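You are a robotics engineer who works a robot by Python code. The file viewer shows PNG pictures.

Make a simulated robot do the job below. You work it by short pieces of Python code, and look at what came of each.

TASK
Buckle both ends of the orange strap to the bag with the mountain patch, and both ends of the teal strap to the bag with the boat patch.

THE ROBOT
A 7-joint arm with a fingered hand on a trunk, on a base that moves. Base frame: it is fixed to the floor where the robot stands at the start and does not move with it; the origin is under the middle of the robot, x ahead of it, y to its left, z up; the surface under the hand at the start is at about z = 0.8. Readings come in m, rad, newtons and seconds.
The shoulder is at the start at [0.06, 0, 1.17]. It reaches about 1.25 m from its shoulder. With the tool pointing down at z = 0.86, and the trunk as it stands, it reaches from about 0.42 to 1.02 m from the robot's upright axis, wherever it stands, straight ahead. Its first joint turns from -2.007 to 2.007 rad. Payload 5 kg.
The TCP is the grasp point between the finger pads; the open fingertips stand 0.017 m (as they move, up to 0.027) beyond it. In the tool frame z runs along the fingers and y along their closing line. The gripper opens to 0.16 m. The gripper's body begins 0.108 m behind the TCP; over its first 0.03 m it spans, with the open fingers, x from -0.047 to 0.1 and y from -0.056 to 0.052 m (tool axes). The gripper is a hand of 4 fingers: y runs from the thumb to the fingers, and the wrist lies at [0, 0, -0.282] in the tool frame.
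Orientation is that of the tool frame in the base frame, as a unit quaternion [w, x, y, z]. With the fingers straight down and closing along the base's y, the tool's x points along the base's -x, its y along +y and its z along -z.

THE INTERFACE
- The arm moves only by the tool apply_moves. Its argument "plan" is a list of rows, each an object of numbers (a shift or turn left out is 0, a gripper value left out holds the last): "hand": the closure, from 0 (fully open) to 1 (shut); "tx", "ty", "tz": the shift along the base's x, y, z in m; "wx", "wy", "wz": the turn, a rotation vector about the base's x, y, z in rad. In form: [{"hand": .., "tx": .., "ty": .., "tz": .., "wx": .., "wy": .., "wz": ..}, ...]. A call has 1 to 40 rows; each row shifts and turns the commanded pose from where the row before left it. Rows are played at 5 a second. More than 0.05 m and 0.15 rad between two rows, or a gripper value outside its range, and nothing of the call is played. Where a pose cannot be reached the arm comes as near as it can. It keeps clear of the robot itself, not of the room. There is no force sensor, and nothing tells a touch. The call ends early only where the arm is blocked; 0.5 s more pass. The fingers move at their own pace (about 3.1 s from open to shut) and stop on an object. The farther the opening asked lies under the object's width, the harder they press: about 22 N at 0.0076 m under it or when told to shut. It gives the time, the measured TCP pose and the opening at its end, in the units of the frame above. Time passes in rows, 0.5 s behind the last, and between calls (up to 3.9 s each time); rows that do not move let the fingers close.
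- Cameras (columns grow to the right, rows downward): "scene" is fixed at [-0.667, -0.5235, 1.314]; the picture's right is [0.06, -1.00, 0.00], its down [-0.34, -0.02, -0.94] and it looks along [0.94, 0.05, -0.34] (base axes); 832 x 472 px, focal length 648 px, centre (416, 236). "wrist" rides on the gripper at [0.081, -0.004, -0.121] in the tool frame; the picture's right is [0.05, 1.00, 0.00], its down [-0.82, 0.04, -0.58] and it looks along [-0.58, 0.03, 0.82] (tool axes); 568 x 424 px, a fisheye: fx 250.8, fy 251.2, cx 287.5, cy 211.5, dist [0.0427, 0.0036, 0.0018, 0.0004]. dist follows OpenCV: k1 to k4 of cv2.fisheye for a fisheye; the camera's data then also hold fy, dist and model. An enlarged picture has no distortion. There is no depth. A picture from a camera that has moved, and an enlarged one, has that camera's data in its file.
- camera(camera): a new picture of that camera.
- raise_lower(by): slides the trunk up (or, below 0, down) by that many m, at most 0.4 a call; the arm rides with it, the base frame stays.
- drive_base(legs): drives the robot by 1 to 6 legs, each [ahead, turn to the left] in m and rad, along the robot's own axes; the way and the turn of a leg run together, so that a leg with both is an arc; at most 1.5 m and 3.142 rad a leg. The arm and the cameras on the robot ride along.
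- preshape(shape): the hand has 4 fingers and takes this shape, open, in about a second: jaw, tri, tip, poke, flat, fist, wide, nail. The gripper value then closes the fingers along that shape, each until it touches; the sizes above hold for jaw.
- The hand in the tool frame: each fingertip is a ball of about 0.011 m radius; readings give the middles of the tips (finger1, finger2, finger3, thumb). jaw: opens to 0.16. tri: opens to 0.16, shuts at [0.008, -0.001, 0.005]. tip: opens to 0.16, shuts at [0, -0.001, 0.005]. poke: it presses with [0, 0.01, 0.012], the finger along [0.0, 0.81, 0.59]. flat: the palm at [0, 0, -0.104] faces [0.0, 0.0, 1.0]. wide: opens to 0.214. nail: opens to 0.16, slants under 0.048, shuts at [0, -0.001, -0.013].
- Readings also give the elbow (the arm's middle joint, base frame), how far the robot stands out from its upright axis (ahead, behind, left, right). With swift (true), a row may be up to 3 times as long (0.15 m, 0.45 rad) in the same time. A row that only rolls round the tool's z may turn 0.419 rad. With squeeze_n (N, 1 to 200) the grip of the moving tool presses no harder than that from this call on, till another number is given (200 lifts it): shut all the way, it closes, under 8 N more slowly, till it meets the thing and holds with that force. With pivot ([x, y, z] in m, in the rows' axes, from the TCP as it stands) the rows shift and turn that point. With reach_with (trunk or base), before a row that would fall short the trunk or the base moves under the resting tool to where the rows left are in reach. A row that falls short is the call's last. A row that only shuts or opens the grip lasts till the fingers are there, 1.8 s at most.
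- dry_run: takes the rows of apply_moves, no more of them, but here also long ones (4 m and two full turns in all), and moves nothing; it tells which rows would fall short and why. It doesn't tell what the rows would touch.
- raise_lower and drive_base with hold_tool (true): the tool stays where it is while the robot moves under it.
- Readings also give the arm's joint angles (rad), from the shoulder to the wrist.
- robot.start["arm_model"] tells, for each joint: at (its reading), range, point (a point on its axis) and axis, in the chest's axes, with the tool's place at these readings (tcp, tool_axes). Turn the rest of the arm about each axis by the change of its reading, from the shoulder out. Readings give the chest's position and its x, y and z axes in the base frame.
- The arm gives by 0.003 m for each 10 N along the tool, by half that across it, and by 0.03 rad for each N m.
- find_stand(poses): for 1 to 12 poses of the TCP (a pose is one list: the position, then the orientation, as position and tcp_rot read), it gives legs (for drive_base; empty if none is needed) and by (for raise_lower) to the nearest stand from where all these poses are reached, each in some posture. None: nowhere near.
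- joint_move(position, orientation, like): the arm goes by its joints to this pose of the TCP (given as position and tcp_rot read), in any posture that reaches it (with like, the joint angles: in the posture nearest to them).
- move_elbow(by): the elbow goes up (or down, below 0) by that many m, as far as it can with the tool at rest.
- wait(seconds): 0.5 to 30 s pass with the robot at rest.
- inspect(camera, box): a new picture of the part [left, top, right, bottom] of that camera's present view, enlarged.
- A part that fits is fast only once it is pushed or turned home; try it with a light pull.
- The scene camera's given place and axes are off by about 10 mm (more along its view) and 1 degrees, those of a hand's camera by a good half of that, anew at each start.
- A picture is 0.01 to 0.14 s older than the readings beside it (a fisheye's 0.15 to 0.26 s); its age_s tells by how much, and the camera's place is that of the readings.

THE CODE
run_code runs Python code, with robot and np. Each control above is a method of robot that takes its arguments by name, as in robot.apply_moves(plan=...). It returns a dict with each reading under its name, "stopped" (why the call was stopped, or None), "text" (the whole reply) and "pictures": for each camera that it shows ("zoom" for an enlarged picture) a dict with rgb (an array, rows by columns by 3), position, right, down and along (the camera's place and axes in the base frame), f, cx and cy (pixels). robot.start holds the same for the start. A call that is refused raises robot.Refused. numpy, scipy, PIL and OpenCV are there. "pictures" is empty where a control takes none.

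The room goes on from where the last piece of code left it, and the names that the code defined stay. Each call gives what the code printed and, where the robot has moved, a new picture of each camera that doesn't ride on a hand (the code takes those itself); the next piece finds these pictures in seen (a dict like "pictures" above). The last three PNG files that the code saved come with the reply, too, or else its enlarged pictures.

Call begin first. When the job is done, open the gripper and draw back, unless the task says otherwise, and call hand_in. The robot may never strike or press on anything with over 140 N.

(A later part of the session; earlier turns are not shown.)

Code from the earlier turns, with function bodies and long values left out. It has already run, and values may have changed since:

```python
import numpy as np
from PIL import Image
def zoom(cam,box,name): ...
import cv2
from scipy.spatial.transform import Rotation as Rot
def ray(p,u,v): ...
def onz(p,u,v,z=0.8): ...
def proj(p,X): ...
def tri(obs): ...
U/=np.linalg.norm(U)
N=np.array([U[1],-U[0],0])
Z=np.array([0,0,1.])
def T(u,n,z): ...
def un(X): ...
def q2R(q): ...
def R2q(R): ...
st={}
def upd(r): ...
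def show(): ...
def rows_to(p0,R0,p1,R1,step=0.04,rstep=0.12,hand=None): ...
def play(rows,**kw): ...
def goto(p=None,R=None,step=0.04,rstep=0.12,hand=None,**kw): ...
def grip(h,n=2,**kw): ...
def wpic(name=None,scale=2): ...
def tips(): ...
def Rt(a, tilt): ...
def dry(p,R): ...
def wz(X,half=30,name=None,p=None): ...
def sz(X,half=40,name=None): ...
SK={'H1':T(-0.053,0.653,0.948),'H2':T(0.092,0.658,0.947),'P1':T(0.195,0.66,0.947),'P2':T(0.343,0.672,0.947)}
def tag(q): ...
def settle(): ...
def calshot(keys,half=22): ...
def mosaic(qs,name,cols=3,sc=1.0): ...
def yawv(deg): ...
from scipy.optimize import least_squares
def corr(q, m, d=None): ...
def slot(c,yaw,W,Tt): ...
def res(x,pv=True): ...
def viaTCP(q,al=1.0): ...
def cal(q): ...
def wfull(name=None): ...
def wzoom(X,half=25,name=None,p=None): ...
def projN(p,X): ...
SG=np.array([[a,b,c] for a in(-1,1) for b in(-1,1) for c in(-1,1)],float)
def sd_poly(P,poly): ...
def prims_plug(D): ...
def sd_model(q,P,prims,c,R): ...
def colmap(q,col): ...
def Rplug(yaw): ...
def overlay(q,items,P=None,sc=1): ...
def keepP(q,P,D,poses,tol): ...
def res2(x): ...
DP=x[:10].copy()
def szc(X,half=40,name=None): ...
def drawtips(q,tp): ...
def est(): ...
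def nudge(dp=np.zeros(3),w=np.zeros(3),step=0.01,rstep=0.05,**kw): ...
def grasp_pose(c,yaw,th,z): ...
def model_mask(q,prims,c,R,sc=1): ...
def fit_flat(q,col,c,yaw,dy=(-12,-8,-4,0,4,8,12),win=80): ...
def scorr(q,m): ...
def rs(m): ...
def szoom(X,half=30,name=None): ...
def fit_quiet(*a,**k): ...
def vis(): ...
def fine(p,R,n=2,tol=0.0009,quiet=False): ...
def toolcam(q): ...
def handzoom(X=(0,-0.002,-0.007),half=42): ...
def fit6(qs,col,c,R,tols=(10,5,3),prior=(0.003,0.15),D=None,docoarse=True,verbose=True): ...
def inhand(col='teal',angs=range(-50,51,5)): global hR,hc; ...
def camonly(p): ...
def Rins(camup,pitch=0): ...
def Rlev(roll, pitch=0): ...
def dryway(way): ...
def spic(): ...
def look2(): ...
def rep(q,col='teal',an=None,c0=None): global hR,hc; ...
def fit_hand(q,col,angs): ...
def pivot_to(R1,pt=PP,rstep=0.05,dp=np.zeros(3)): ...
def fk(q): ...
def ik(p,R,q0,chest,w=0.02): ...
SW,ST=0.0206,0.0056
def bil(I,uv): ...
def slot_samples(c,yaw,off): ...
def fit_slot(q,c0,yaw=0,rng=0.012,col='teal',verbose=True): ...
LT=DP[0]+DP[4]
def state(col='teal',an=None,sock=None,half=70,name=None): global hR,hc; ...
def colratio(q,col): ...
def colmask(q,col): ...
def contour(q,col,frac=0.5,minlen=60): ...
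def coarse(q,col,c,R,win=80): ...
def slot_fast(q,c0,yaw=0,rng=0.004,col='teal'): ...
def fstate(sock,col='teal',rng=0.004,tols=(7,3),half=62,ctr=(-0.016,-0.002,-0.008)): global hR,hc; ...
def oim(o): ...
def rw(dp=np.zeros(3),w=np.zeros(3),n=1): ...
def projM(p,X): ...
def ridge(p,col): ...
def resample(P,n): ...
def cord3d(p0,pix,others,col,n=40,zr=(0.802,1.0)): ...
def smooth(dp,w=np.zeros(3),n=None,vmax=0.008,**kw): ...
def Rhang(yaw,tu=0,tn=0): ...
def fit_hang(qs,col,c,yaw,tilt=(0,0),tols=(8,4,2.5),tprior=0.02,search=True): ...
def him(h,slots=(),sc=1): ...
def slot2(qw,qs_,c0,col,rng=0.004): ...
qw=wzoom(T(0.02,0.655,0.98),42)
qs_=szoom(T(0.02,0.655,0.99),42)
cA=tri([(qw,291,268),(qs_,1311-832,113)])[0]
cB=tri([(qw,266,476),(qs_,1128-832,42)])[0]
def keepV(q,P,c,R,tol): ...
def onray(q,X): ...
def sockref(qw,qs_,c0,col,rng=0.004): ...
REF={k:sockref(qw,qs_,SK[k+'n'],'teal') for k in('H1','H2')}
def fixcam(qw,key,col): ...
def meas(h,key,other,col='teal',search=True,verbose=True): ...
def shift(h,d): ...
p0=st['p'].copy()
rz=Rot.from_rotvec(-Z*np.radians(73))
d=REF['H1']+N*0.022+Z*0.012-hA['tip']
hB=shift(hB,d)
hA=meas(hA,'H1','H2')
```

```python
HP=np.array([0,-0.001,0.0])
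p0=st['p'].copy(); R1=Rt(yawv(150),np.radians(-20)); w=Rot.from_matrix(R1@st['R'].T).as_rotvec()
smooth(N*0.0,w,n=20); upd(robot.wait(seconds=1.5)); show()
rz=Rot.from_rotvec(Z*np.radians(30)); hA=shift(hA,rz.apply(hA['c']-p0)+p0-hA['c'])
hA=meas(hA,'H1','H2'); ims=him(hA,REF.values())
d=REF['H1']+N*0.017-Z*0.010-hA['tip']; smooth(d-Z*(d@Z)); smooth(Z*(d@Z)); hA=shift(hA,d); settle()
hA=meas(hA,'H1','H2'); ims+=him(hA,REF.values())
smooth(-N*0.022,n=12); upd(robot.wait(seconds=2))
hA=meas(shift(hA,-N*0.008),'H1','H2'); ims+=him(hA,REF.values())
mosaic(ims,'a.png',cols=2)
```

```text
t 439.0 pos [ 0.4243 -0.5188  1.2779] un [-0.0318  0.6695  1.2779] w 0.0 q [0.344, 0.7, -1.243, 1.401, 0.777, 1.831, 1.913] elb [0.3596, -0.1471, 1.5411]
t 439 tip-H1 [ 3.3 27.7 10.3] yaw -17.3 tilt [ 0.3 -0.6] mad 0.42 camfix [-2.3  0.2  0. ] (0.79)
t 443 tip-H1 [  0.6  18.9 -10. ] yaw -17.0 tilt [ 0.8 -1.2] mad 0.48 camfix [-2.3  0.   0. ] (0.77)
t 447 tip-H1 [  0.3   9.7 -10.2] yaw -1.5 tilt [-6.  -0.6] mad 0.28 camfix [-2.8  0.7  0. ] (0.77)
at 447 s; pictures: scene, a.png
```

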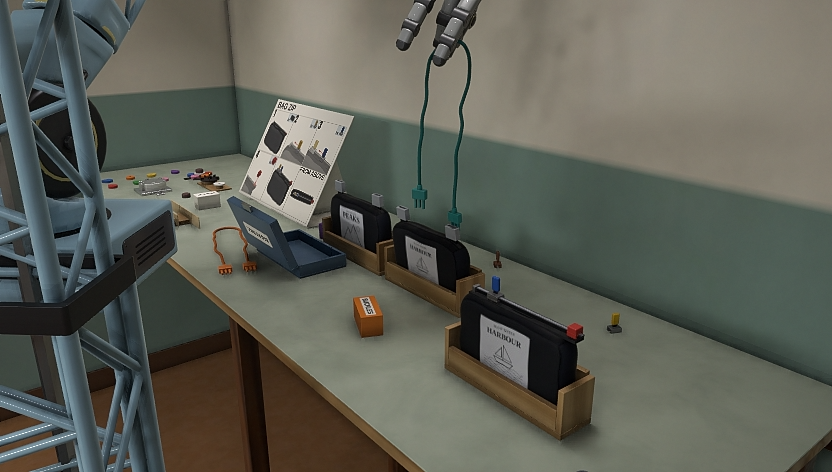

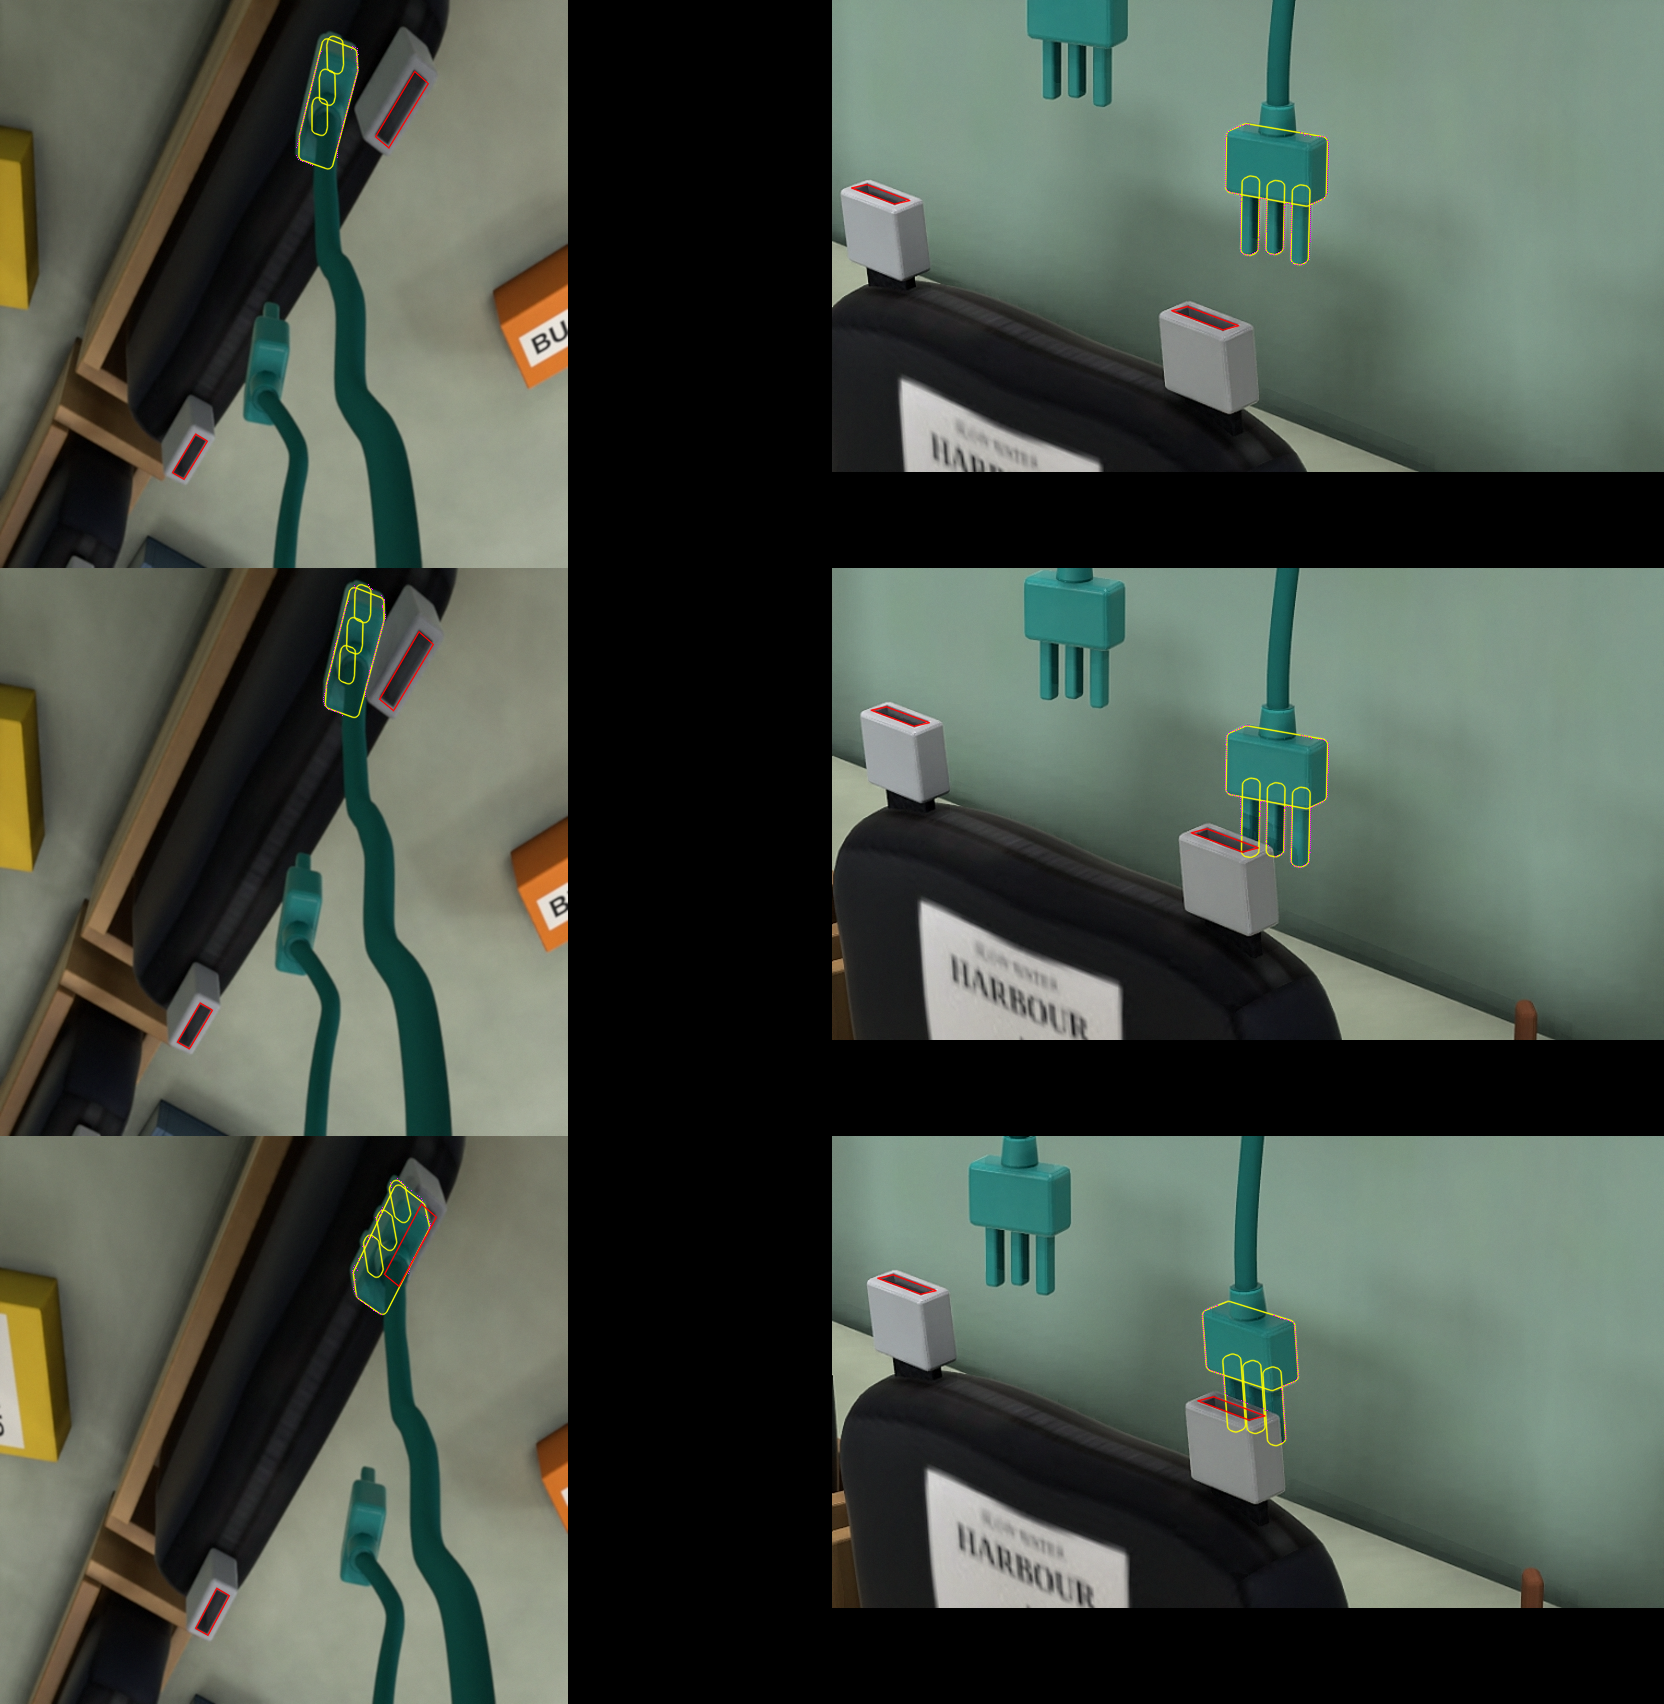

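```python
smooth(N*0.016,n=12); settle(); smooth(Z*0.014,n=8); hA=shift(hA,N*0.003+Z*0.014); settle()
hA=meas(hA,'H1','H2')
def servo(h,key,other,hz,n=4,col='teal',tol=0.0004,bias=np.zeros(3)):
    for i in range(n):
        d=REF[key]+bias+Z*hz-h['tip']
        if np.linalg.norm(d[:2])<tol and abs(d[2])<0.0012: break
        smooth(d,n=5 if np.linalg.norm(d)<0.004 else 10); upd(robot.wait(seconds=1.5))
        h=meas(shift(h,d),key,other,col,search=np.linalg.norm(d)>0.003)
    return h
hA=servo(hA,'H1','H2',0.003)
mosaic(him(hA,REF.values()),'a.png',cols=2); wzoom(REF['H1']+Z*0.01,16,'b.png'); szoom(REF['H1']+Z*0.01,20,'c.png')
```

```text
t 453 tip-H1 [ 1.2 12.3  4.2] yaw -0.8 tilt [-0.2  0.1] mad 0.33 camfix [-2.4  0.5  0. ] (0.80)
t 457 tip-H1 [0.4 1.8 2.6] yaw -0.7 tilt [-0.2 -0.1] mad 0.27 camfix [-3.  0.  0.] (0.77)
t 460 tip-H1 [-0.2 -1.6  2.8] yaw -0.6 tilt [0. 0.] mad 0.27 camfix [-3.1  1.2  0. ] (0.77)
t 463 tip-H1 [-0.5 -0.6  3.3] yaw -0.2 tilt [-0.  0.] mad 0.29 camfix [-2.5  0.3  0. ] (0.80)
t 465 tip-H1 [1.4 1.6 2.6] yaw -0.2 tilt [-2.2  2.2] mad 0.38 camfix [-2.6  0.3  0. ] (0.80)
at 465 s; pictures: scene, a.png, b.png, c.png
```

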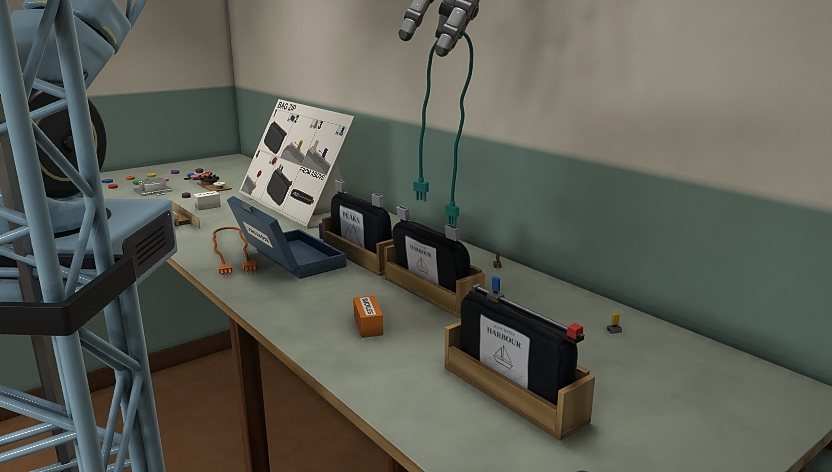

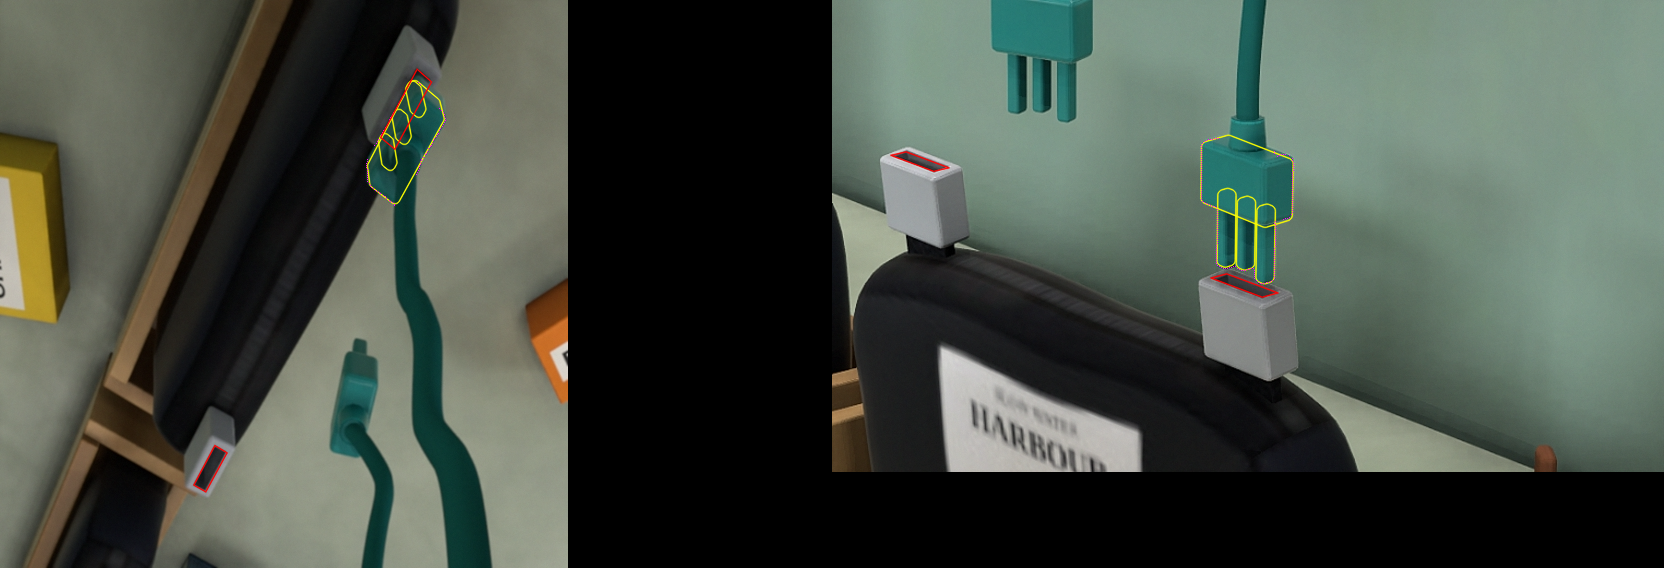

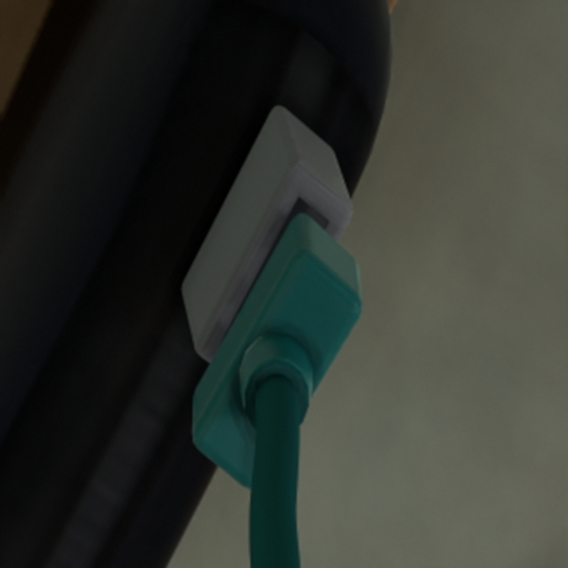

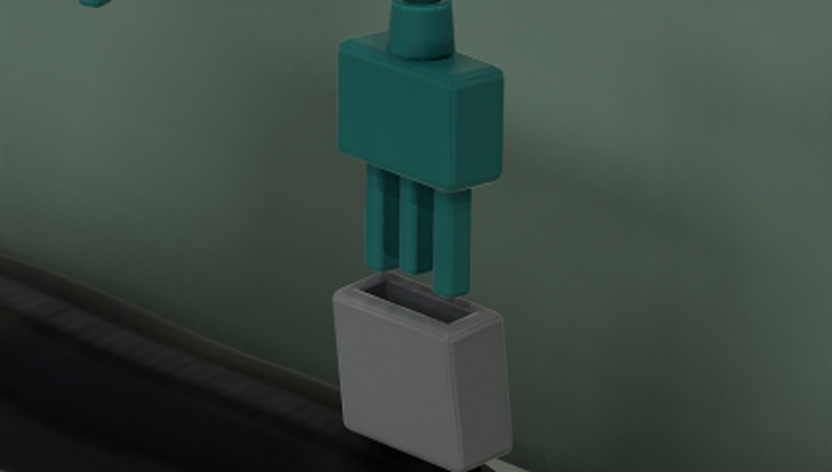

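```python
def meas(h,key,other,col='teal',search=True,verbose=True,tprior=0.0002):
    mid=REF[key]*0.55+REF[other]*0.45
    qw=wzoom(mid+Z*0.01,44); qs_=szoom(h['c']*0.5+REF[key]*0.5,32)
    qw,dd,s1=fixcam(qw,other,col)
    h2=fit_hang([qw,qs_],col,h['c'],h['yaw'],search=search,tprior=tprior)
    h2['d']=un(h2['tip']-REF[key]); h2['tcp']=st['p'].copy()
    if verbose: print('t %.0f tip-%s %s yaw %.1f tilt %s mad %.2f camfix %s (%.2f)'%(st['r']['time'],key,np.round(h2['d']*1000,1),h2['yaw'],np.round(np.degrees(h2['tilt']),1),h2['mad'],np.round(un(dd)*1000,1),s1))
    return h2
def fixcam(qw,key,col):
    a,ya,s1=slot_fast(qw,REF[key]-CF,0,0.003,col); o=dict(qw); o['position']=qw['position']+(REF[key]-a); return o,(REF[key]-a),s1
CF=T(-0.0026,0.0004,0)
hA=meas(hA,'H1','H2',search=False)
hA=servo(hA,'H1','H2',0.002,n=3,tol=0.0005)
ims=[]
for dz in(0.004,0.005):
    smooth(-Z*dz,n=6); upd(robot.wait(seconds=1)); ims.append(szoom(REF['H1']+Z*0.01,20))
mosaic(ims,'a.png',cols=1); wzoom(REF['H1']+Z*0.01,16,'b.png')
```

```text
t 465 tip-H1 [0.9 1.  2.7] yaw -0.4 tilt [-0. -0.] mad 0.26 camfix [-2.7  0.3  0. ] (0.79)
t 468 tip-H1 [-0.4  0.3  1.3] yaw -0.3 tilt [-0. -0.] mad 0.29 camfix [-1.8  0.1  0. ] (0.80)
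at 473 s; pictures: scene, a.png, b.png
```

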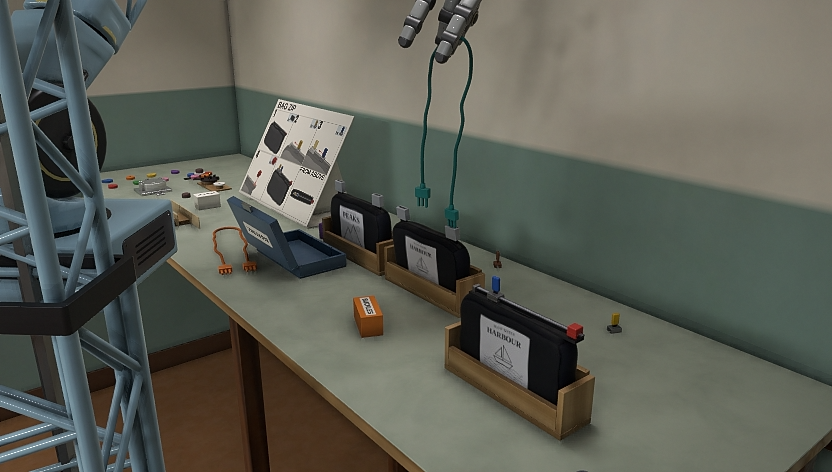

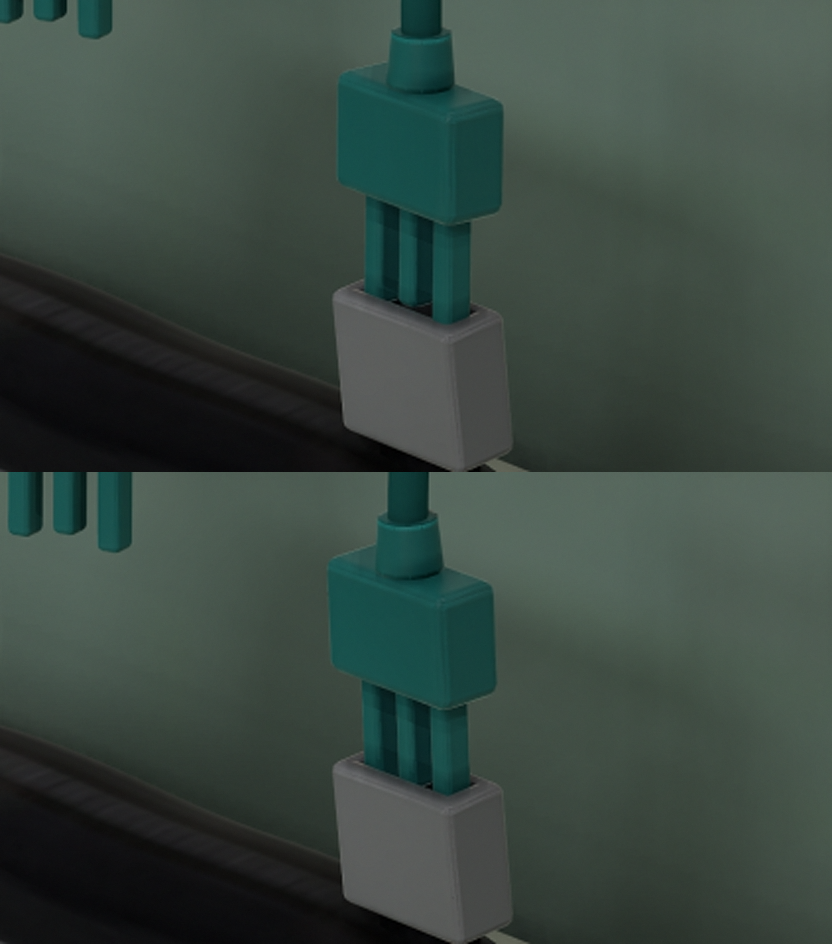

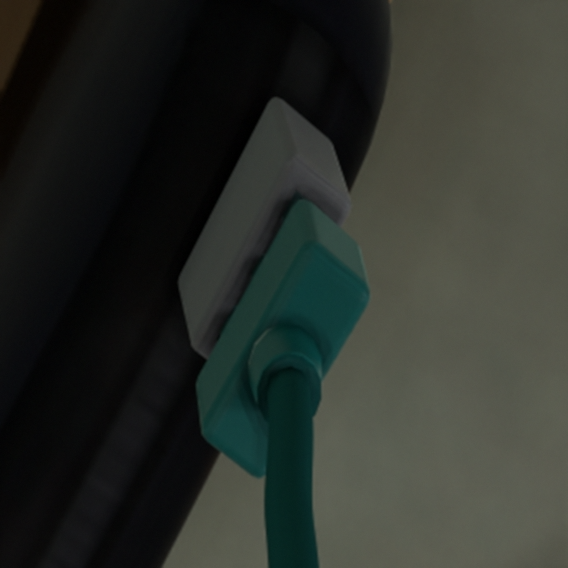

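```python
ims=[]
for d in(-Z*0.005-N*0.004,-Z*0.006,-Z*0.006):
    smooth(d,n=6); upd(robot.wait(seconds=1)); ims.append(szoom(REF['H1']+Z*0.01,20))
mosaic(ims,'a.png',cols=1)
```

```text
at 481 s; pictures: scene, a.png
```

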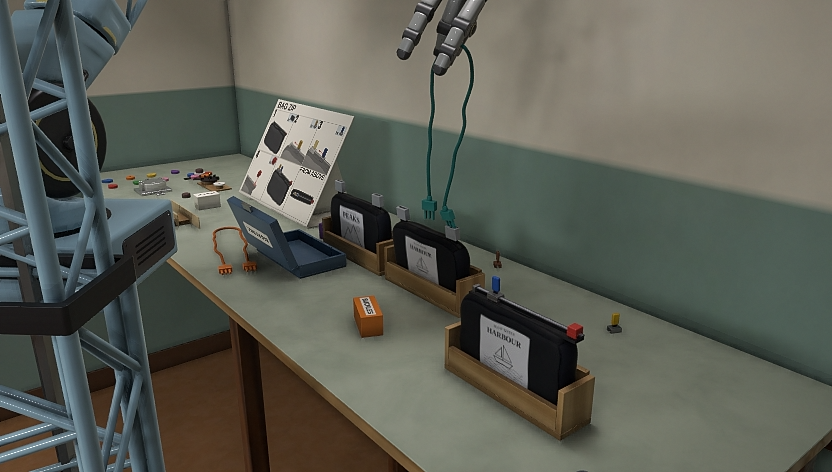

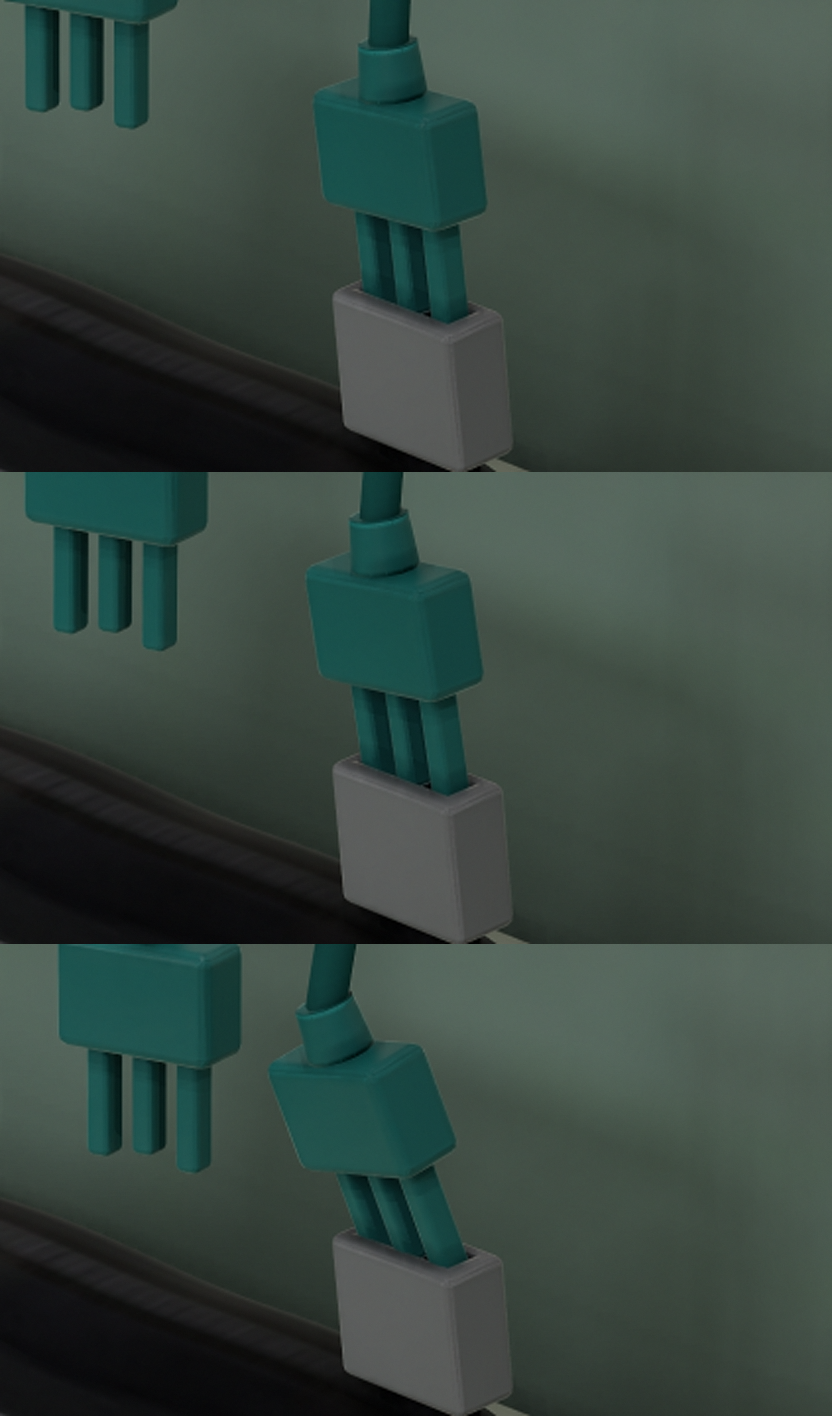

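```python
def meas_in(h,key,other,col='teal'):
    # plug standing in its slot: tip held near the slot, tilt free
    qs_=szoom(REF[key]+Z*0.02,30); P=contour(qs_,col,minlen=30); pr=prims_plug(DP)
    def pose(x):
        R=Rhang(0,x[1],x[2]); return REF[key]-Z*x[0]-R[:,0]*LT,R
    best=None
    for tu in(-0.5,-0.25,0,0.25):
        x=np.array([0.004,tu,0.])
        for tol in(16,6,3):
            K=keepV(qs_,P,*pose(x),tol); K=K[K[:,1]<projN(qs_,REF[key]+Z*0.006)[0][0,1]]
            if len(K)<20: break
            so=least_squares(lambda x: np.r_[sd_model(qs_,K,pr,*pose(x)),x[2]/0.02],x,x_scale=[1e-3,.02,.02],loss='cauchy',max_nfev=10); x=so.x
        sc=np.sum(np.abs(sd_model(qs_,P,pr,*pose(x)))<1.5)
        if best is None or sc>best[0]: best=(sc,x,K)
    sc,x,K=best; c,R=pose(x); print('t %.0f depth %.1f lean(+n) %.1f lean(u) %.1f n=%d'%(st['r']['time'],x[0]*1000,np.degrees(x[1]),np.degrees(-x[2]),sc))
    return dict(c=c,R=R,x=x,J=c-R[:,0]*(DP[0]+0.008),im=overlay(qs_,[(pr,c,R)],K))
smooth(Z*0.015,n=8); settle(); m=meas_in(hA,'H1','H2'); ims=[m['im']]
J=REF['H1']+Z*0.031-N*0.003
HV=np.array([0,-0.001,-0.006])
def hookpos(): return st['p']+st['R']@HV
print('hook-J',un(hookpos()-J),np.linalg.norm(hookpos()-J))
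mosaic(ims,'a.png',cols=1)
```

```text
t 484 depth 3.4 lean(+n) -10.5 lean(u) 2.1 n=134
hook-J [ 0.0131 -0.0031  0.2755] 0.2758116530323913
at 484 s; pictures: scene, a.png
```

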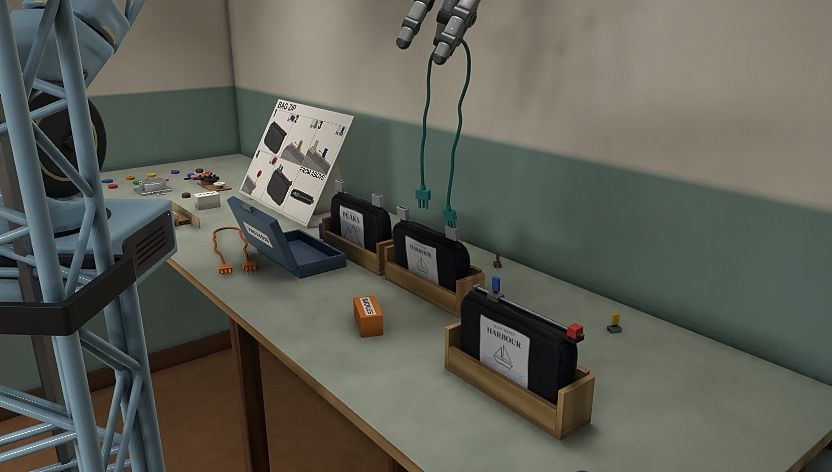

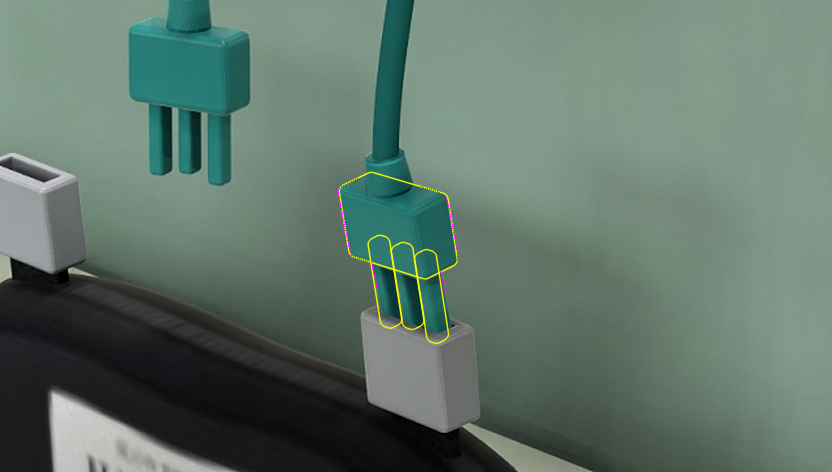

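```python
show()
q=wfull('w.png')
s=spic()
```

```text
t 484.1 pos [ 0.3982 -0.4969  1.2587] un [-0.0366  0.6357  1.2587] w 0.0 q [0.288, 0.658, -1.267, 1.527, 0.735, 1.763, 1.869] elb [0.3482, -0.1303, 1.5572]
at 484 s; pictures: w.png
```

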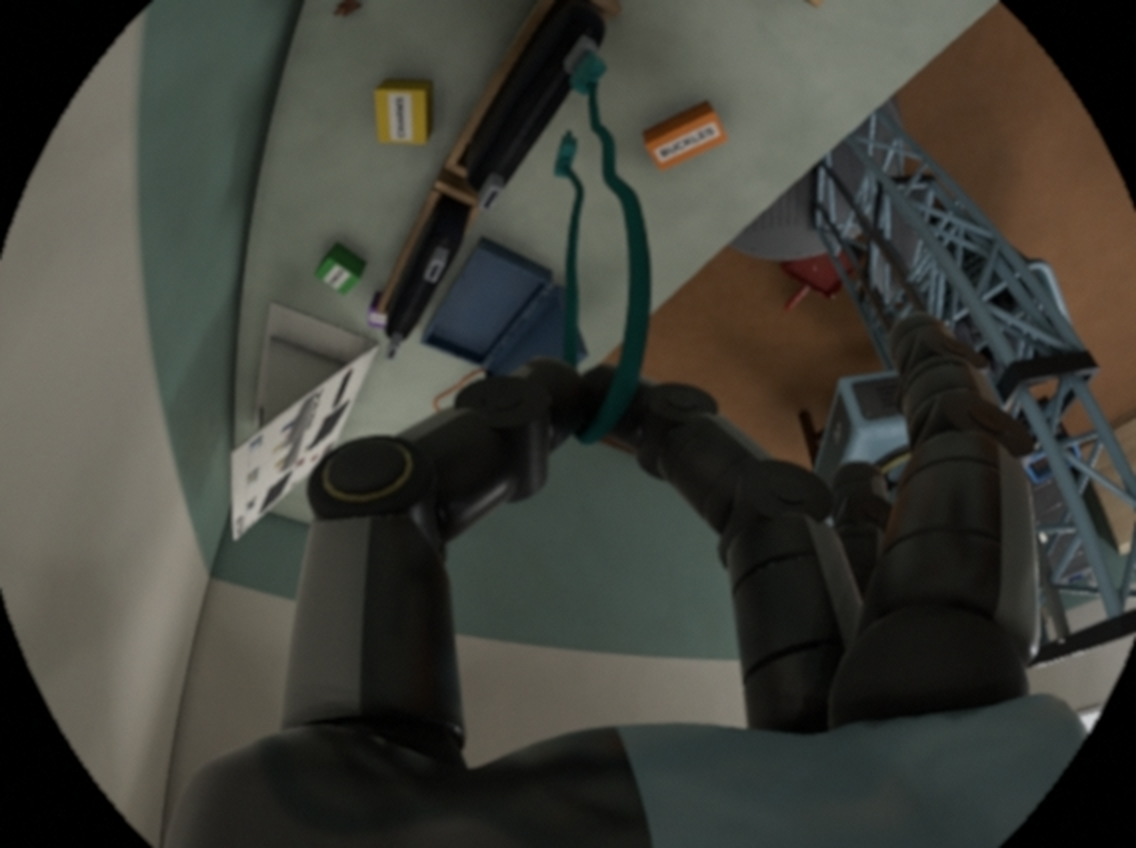

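```python
s=spic(); Image.fromarray(s['rgb']).resize((1664,944),Image.LANCZOS).save('s.png')
m=meas_in(None,'H1',None)
Image.fromarray(np.asarray(m['im'])).save('m.png') if not isinstance(m['im'],Image.Image) else m['im'].save('m.png')
print(un(m['J']),un(hookpos()),HV, np.linalg.norm(m['J']-hookpos()))
print(st['R'])
```

```text
Traceback (most recent call last):
  File "code77", line 1, in <module>
    s=spic(); Image.fromarray(s['rgb']).resize((1664,944),Image.LANCZOS).save('s.png')
                              ~^^^^^^^
IndexError: only integers, slices (`:`), ellipsis (`...`), numpy.newaxis (`None`) and integer or boolean arrays are valid indices
at 484 s; pictures: none, as the robot has not moved
```

```python
s=spic(); Image.fromarray(s).resize((1664,944),Image.LANCZOS).save('s.png')
m=meas_in(None,'H1',None)
Image.fromarray(np.asarray(m['im'])).save('m.png') if not isinstance(m['im'],Image.Image) else m['im'].save('m.png')
print(un(m['J']),un(hookpos()),HV, np.linalg.norm(m['J']-hookpos()))
print(st['R'])
```

```text
t 484 depth 3.4 lean(+n) -10.5 lean(u) 2.1 n=131
[-0.0494  0.6359  0.9968] [-0.0379  0.6376  1.2643] [ 0.    -0.001 -0.006] 0.2678300098598536
[[-0.2887 -0.9514  0.1072]
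 [-0.8919  0.308   0.3311]
 [-0.348  -0.     -0.9375]]
at 484 s; pictures: s.png, m.png
```

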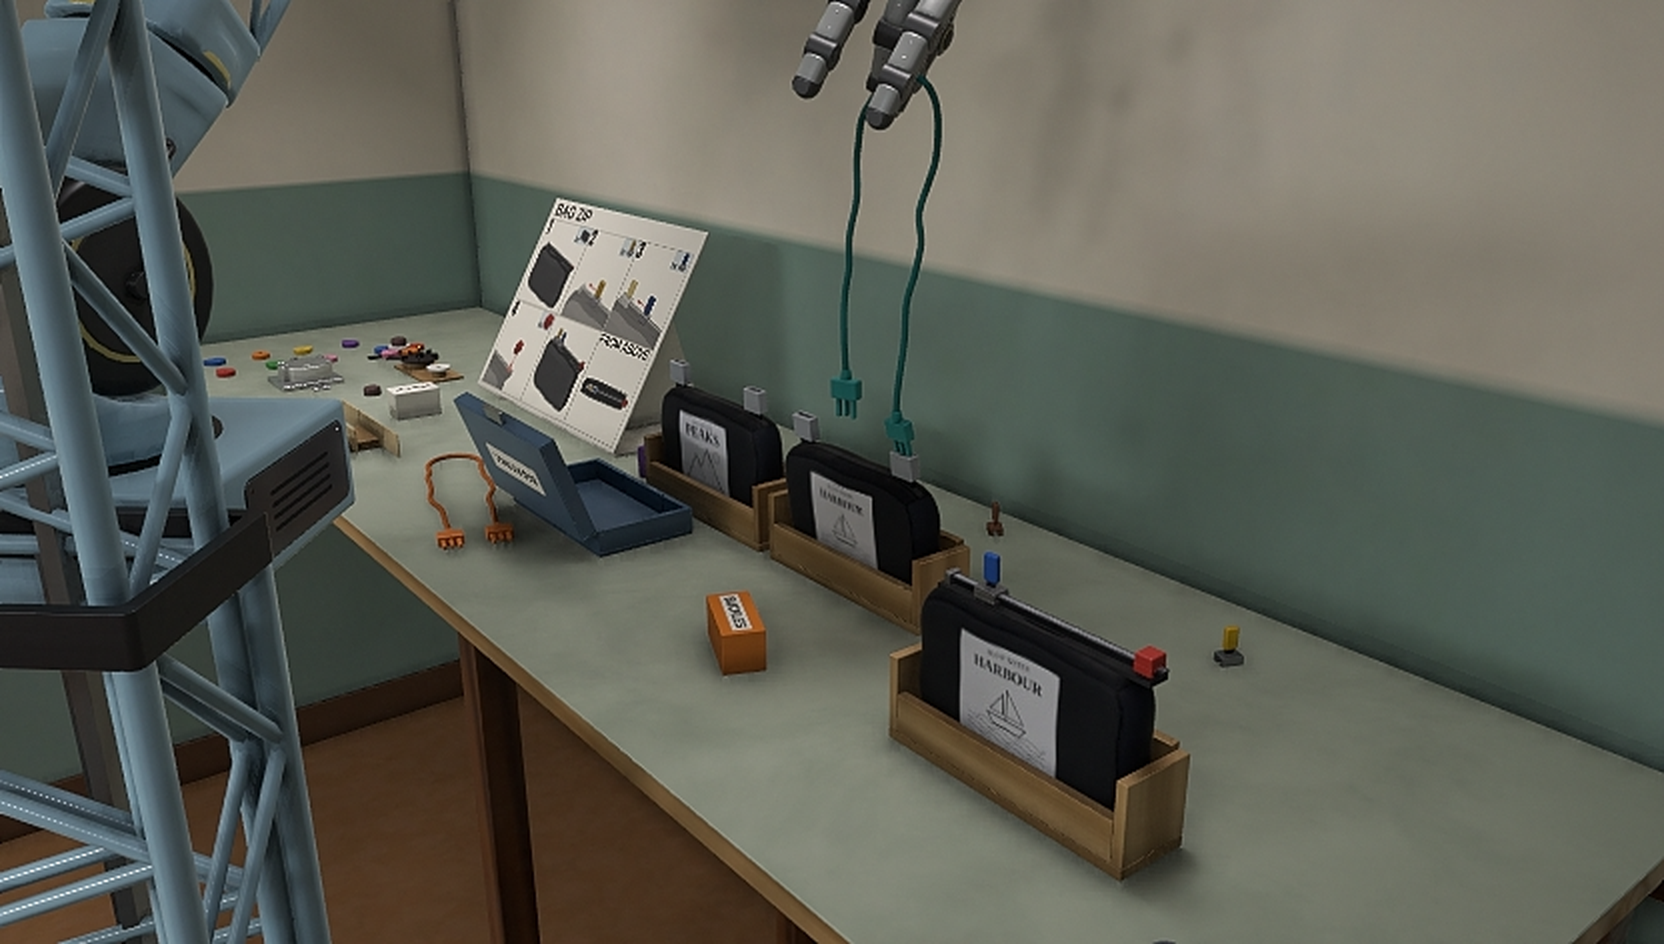

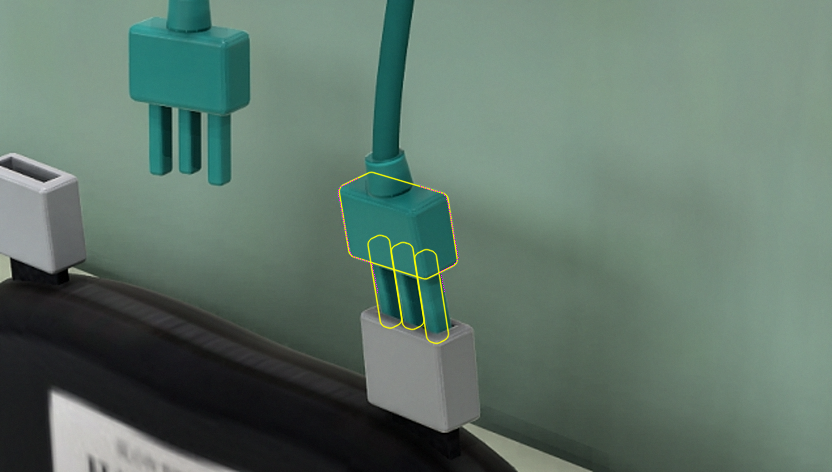

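```python
J0=T(-0.050,0.640,0.997)
def hook_to(hp,R=None,vmax=0.008):
    R=st['R'] if R is None else R
    p=hp-R@HV
    w=Rot.from_matrix(R@st['R'].T).as_rotvec()
    r=smooth(p-st['p'],w,vmax=vmax)
    if r.get('stopped'): print('STOP',r['stopped'])
    return r
def arcpt(th,r,du):
    th=np.radians(th); rr=np.sqrt(r*r-du*du)
    return J0+U*du-N*rr*np.sin(th)+Z*rr*np.cos(th)
Rh=Rt(yawv(180),np.radians(-5))
# reach check along the arc
for th in (0,30,60,90,120,132):
    p=arcpt(th,0.265,0.015)-Rh@HV
    rows=rw(p-st['p'],Rot.from_matrix(Rh@st['R'].T).as_rotvec())
    print(th,un(p),robot.dry_run(plan=rows)['text'][:200])
```

```text
0 [-0.0345  0.639   1.2556] every row is in reach
fingertips at the last pose, as now bent (base frame): [[0.309, -0.44, 1.255], [0.399, -0.494, 1.249], [0.354, -0.4, 1.26], [0.41, -0.507, 1.252]]
30 [-0.0345  0.5067  1.2202] every row is in reach
fingertips at the last pose, as now bent (base frame): [[0.221, -0.342, 1.219], [0.31, -0.396, 1.214], [0.265, -0.302, 1.224], [0.321, -0.409, 1.217]]
60 [-0.0345  0.4099  1.1233] every row is in reach
fingertips at the last pose, as now bent (base frame): [[0.156, -0.27, 1.122], [0.245, -0.324, 1.117], [0.2, -0.23, 1.127], [0.256, -0.337, 1.12]]
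90 [-0.0345  0.3744  0.991 ] every row is in reach
fingertips at the last pose, as now bent (base frame): [[0.132, -0.244, 0.99], [0.222, -0.298, 0.985], [0.177, -0.204, 0.995], [0.233, -0.311, 0.988]]
120 [-0.0345  0.4099  0.8587] every row is in reach
fingertips at the last pose, as now bent (base frame): [[0.156, -0.27, 0.858], [0.245, -0.324, 0.852], [0.2, -0.23, 0.863], [0.256, -0.337, 0.855]]
132 [-0.0345  0.4424  0.814 ] every row is in reach
fingertips at the last pose, as now bent (base frame): [[0.178, -0.294, 0.813], [0.267, -0.348, 0.808], [0.222, -0.254, 0.818], [0.278, -0.361, 0.811]]
at 484 s; pictures: scene
```

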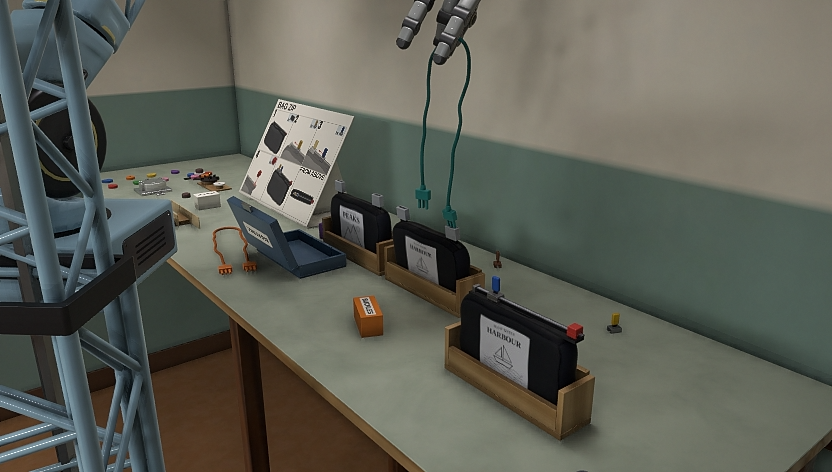

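```python
def step(th,r,du=0.013,R=None,vmax=0.006,w=0.6):
    hook_to(arcpt(th,r,du),Rh if R is None else R,vmax=vmax)
    upd(robot.wait(seconds=w))
    m=meas_in(None,'H1',None)
    print('  th',th,'r',r,'hook',un(hookpos()),'J',un(m['J']))
    return m
ims=[]
for th in (0,8,16):
    m=step(th,0.268); ims.append(m['im'])
    if abs(m['x'][2])>0.15 or m['x'][0]<0.002: break
mosaic(ims,'m.png',2)
```

```text
t 489 depth 3.4 lean(+n) -8.2 lean(u) 0.2 n=141
  th 0 r 0.268 hook [-0.0381  0.6393  1.2653] J [-0.0508  0.6376  0.9971]
t 493 depth 3.6 lean(+n) -13.7 lean(u) 1.0 n=123
  th 8 r 0.268 hook [-0.0363  0.6044  1.2628] J [-0.0503  0.6335  0.9961]
t 497 depth 3.6 lean(+n) -14.4 lean(u) 1.0 n=123
  th 16 r 0.268 hook [-0.0374  0.5669  1.2531] J [-0.0502  0.633   0.9959]
at 497 s; pictures: scene, m.png
```

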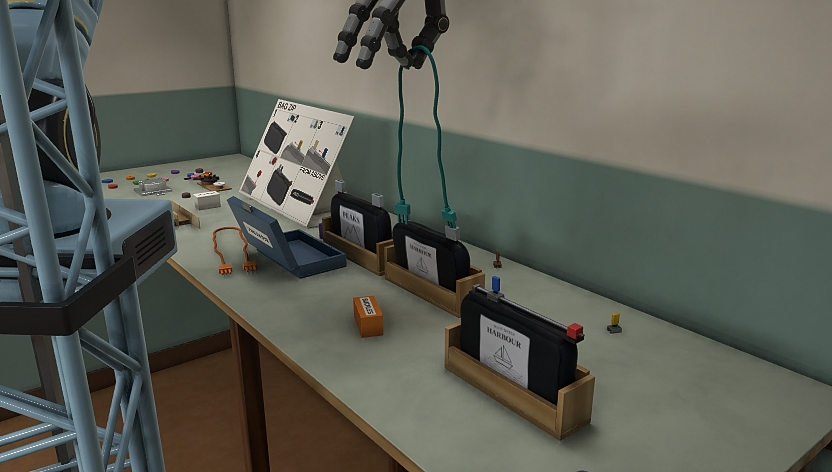

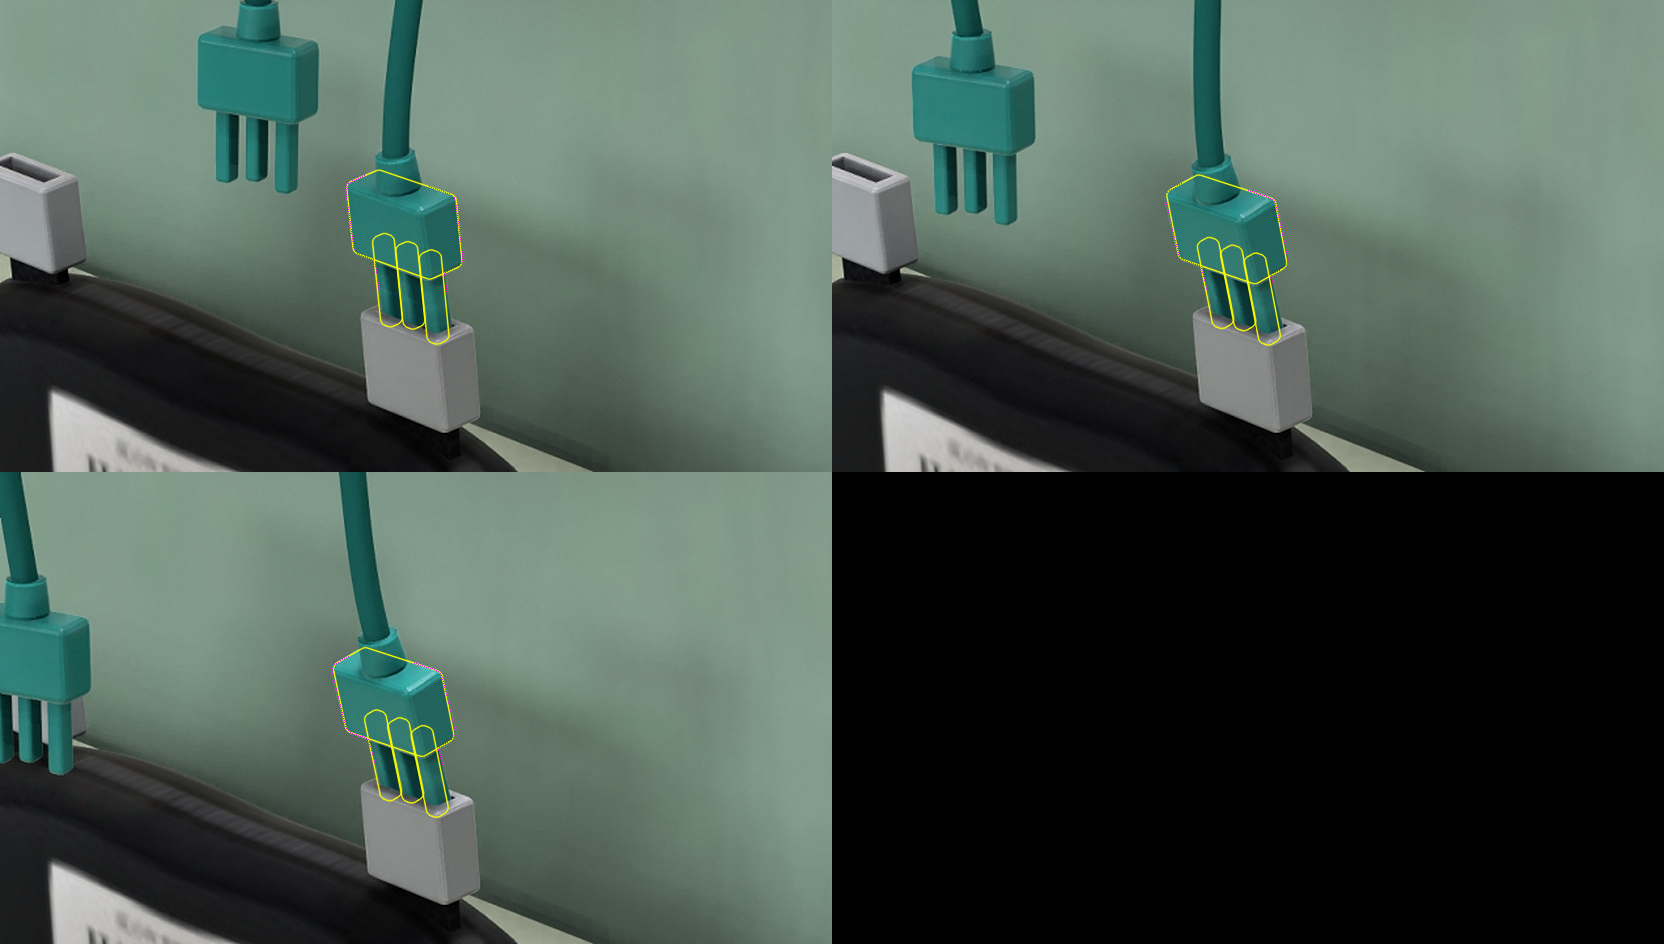

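```python
ims=[]
for th,r in ((25,0.267),(35,0.266),(45,0.264)):
    m=step(th,r); ims.append(m['im'])
    if abs(m['x'][2])>0.15 or m['x'][0]<0.002 or abs(m['x'][1])>0.35: break
mosaic(ims,'m.png',2)
q=wfull('w.png')
```

```text
t 500 depth 3.6 lean(+n) -14.8 lean(u) 1.1 n=126
  th 25 r 0.267 hook [-0.036   0.5252  1.2383] J [-0.0502  0.6327  0.9959]
t 504 depth 3.6 lean(+n) -15.0 lean(u) 1.1 n=118
  th 35 r 0.266 hook [-0.0372  0.488   1.2156] J [-0.0501  0.6325  0.9958]
t 508 depth 3.7 lean(+n) -15.1 lean(u) 1.2 n=121
  th 45 r 0.264 hook [-0.0366  0.4536  1.1823] J [-0.0501  0.6325  0.9958]
at 508 s; pictures: scene, m.png, w.png
```

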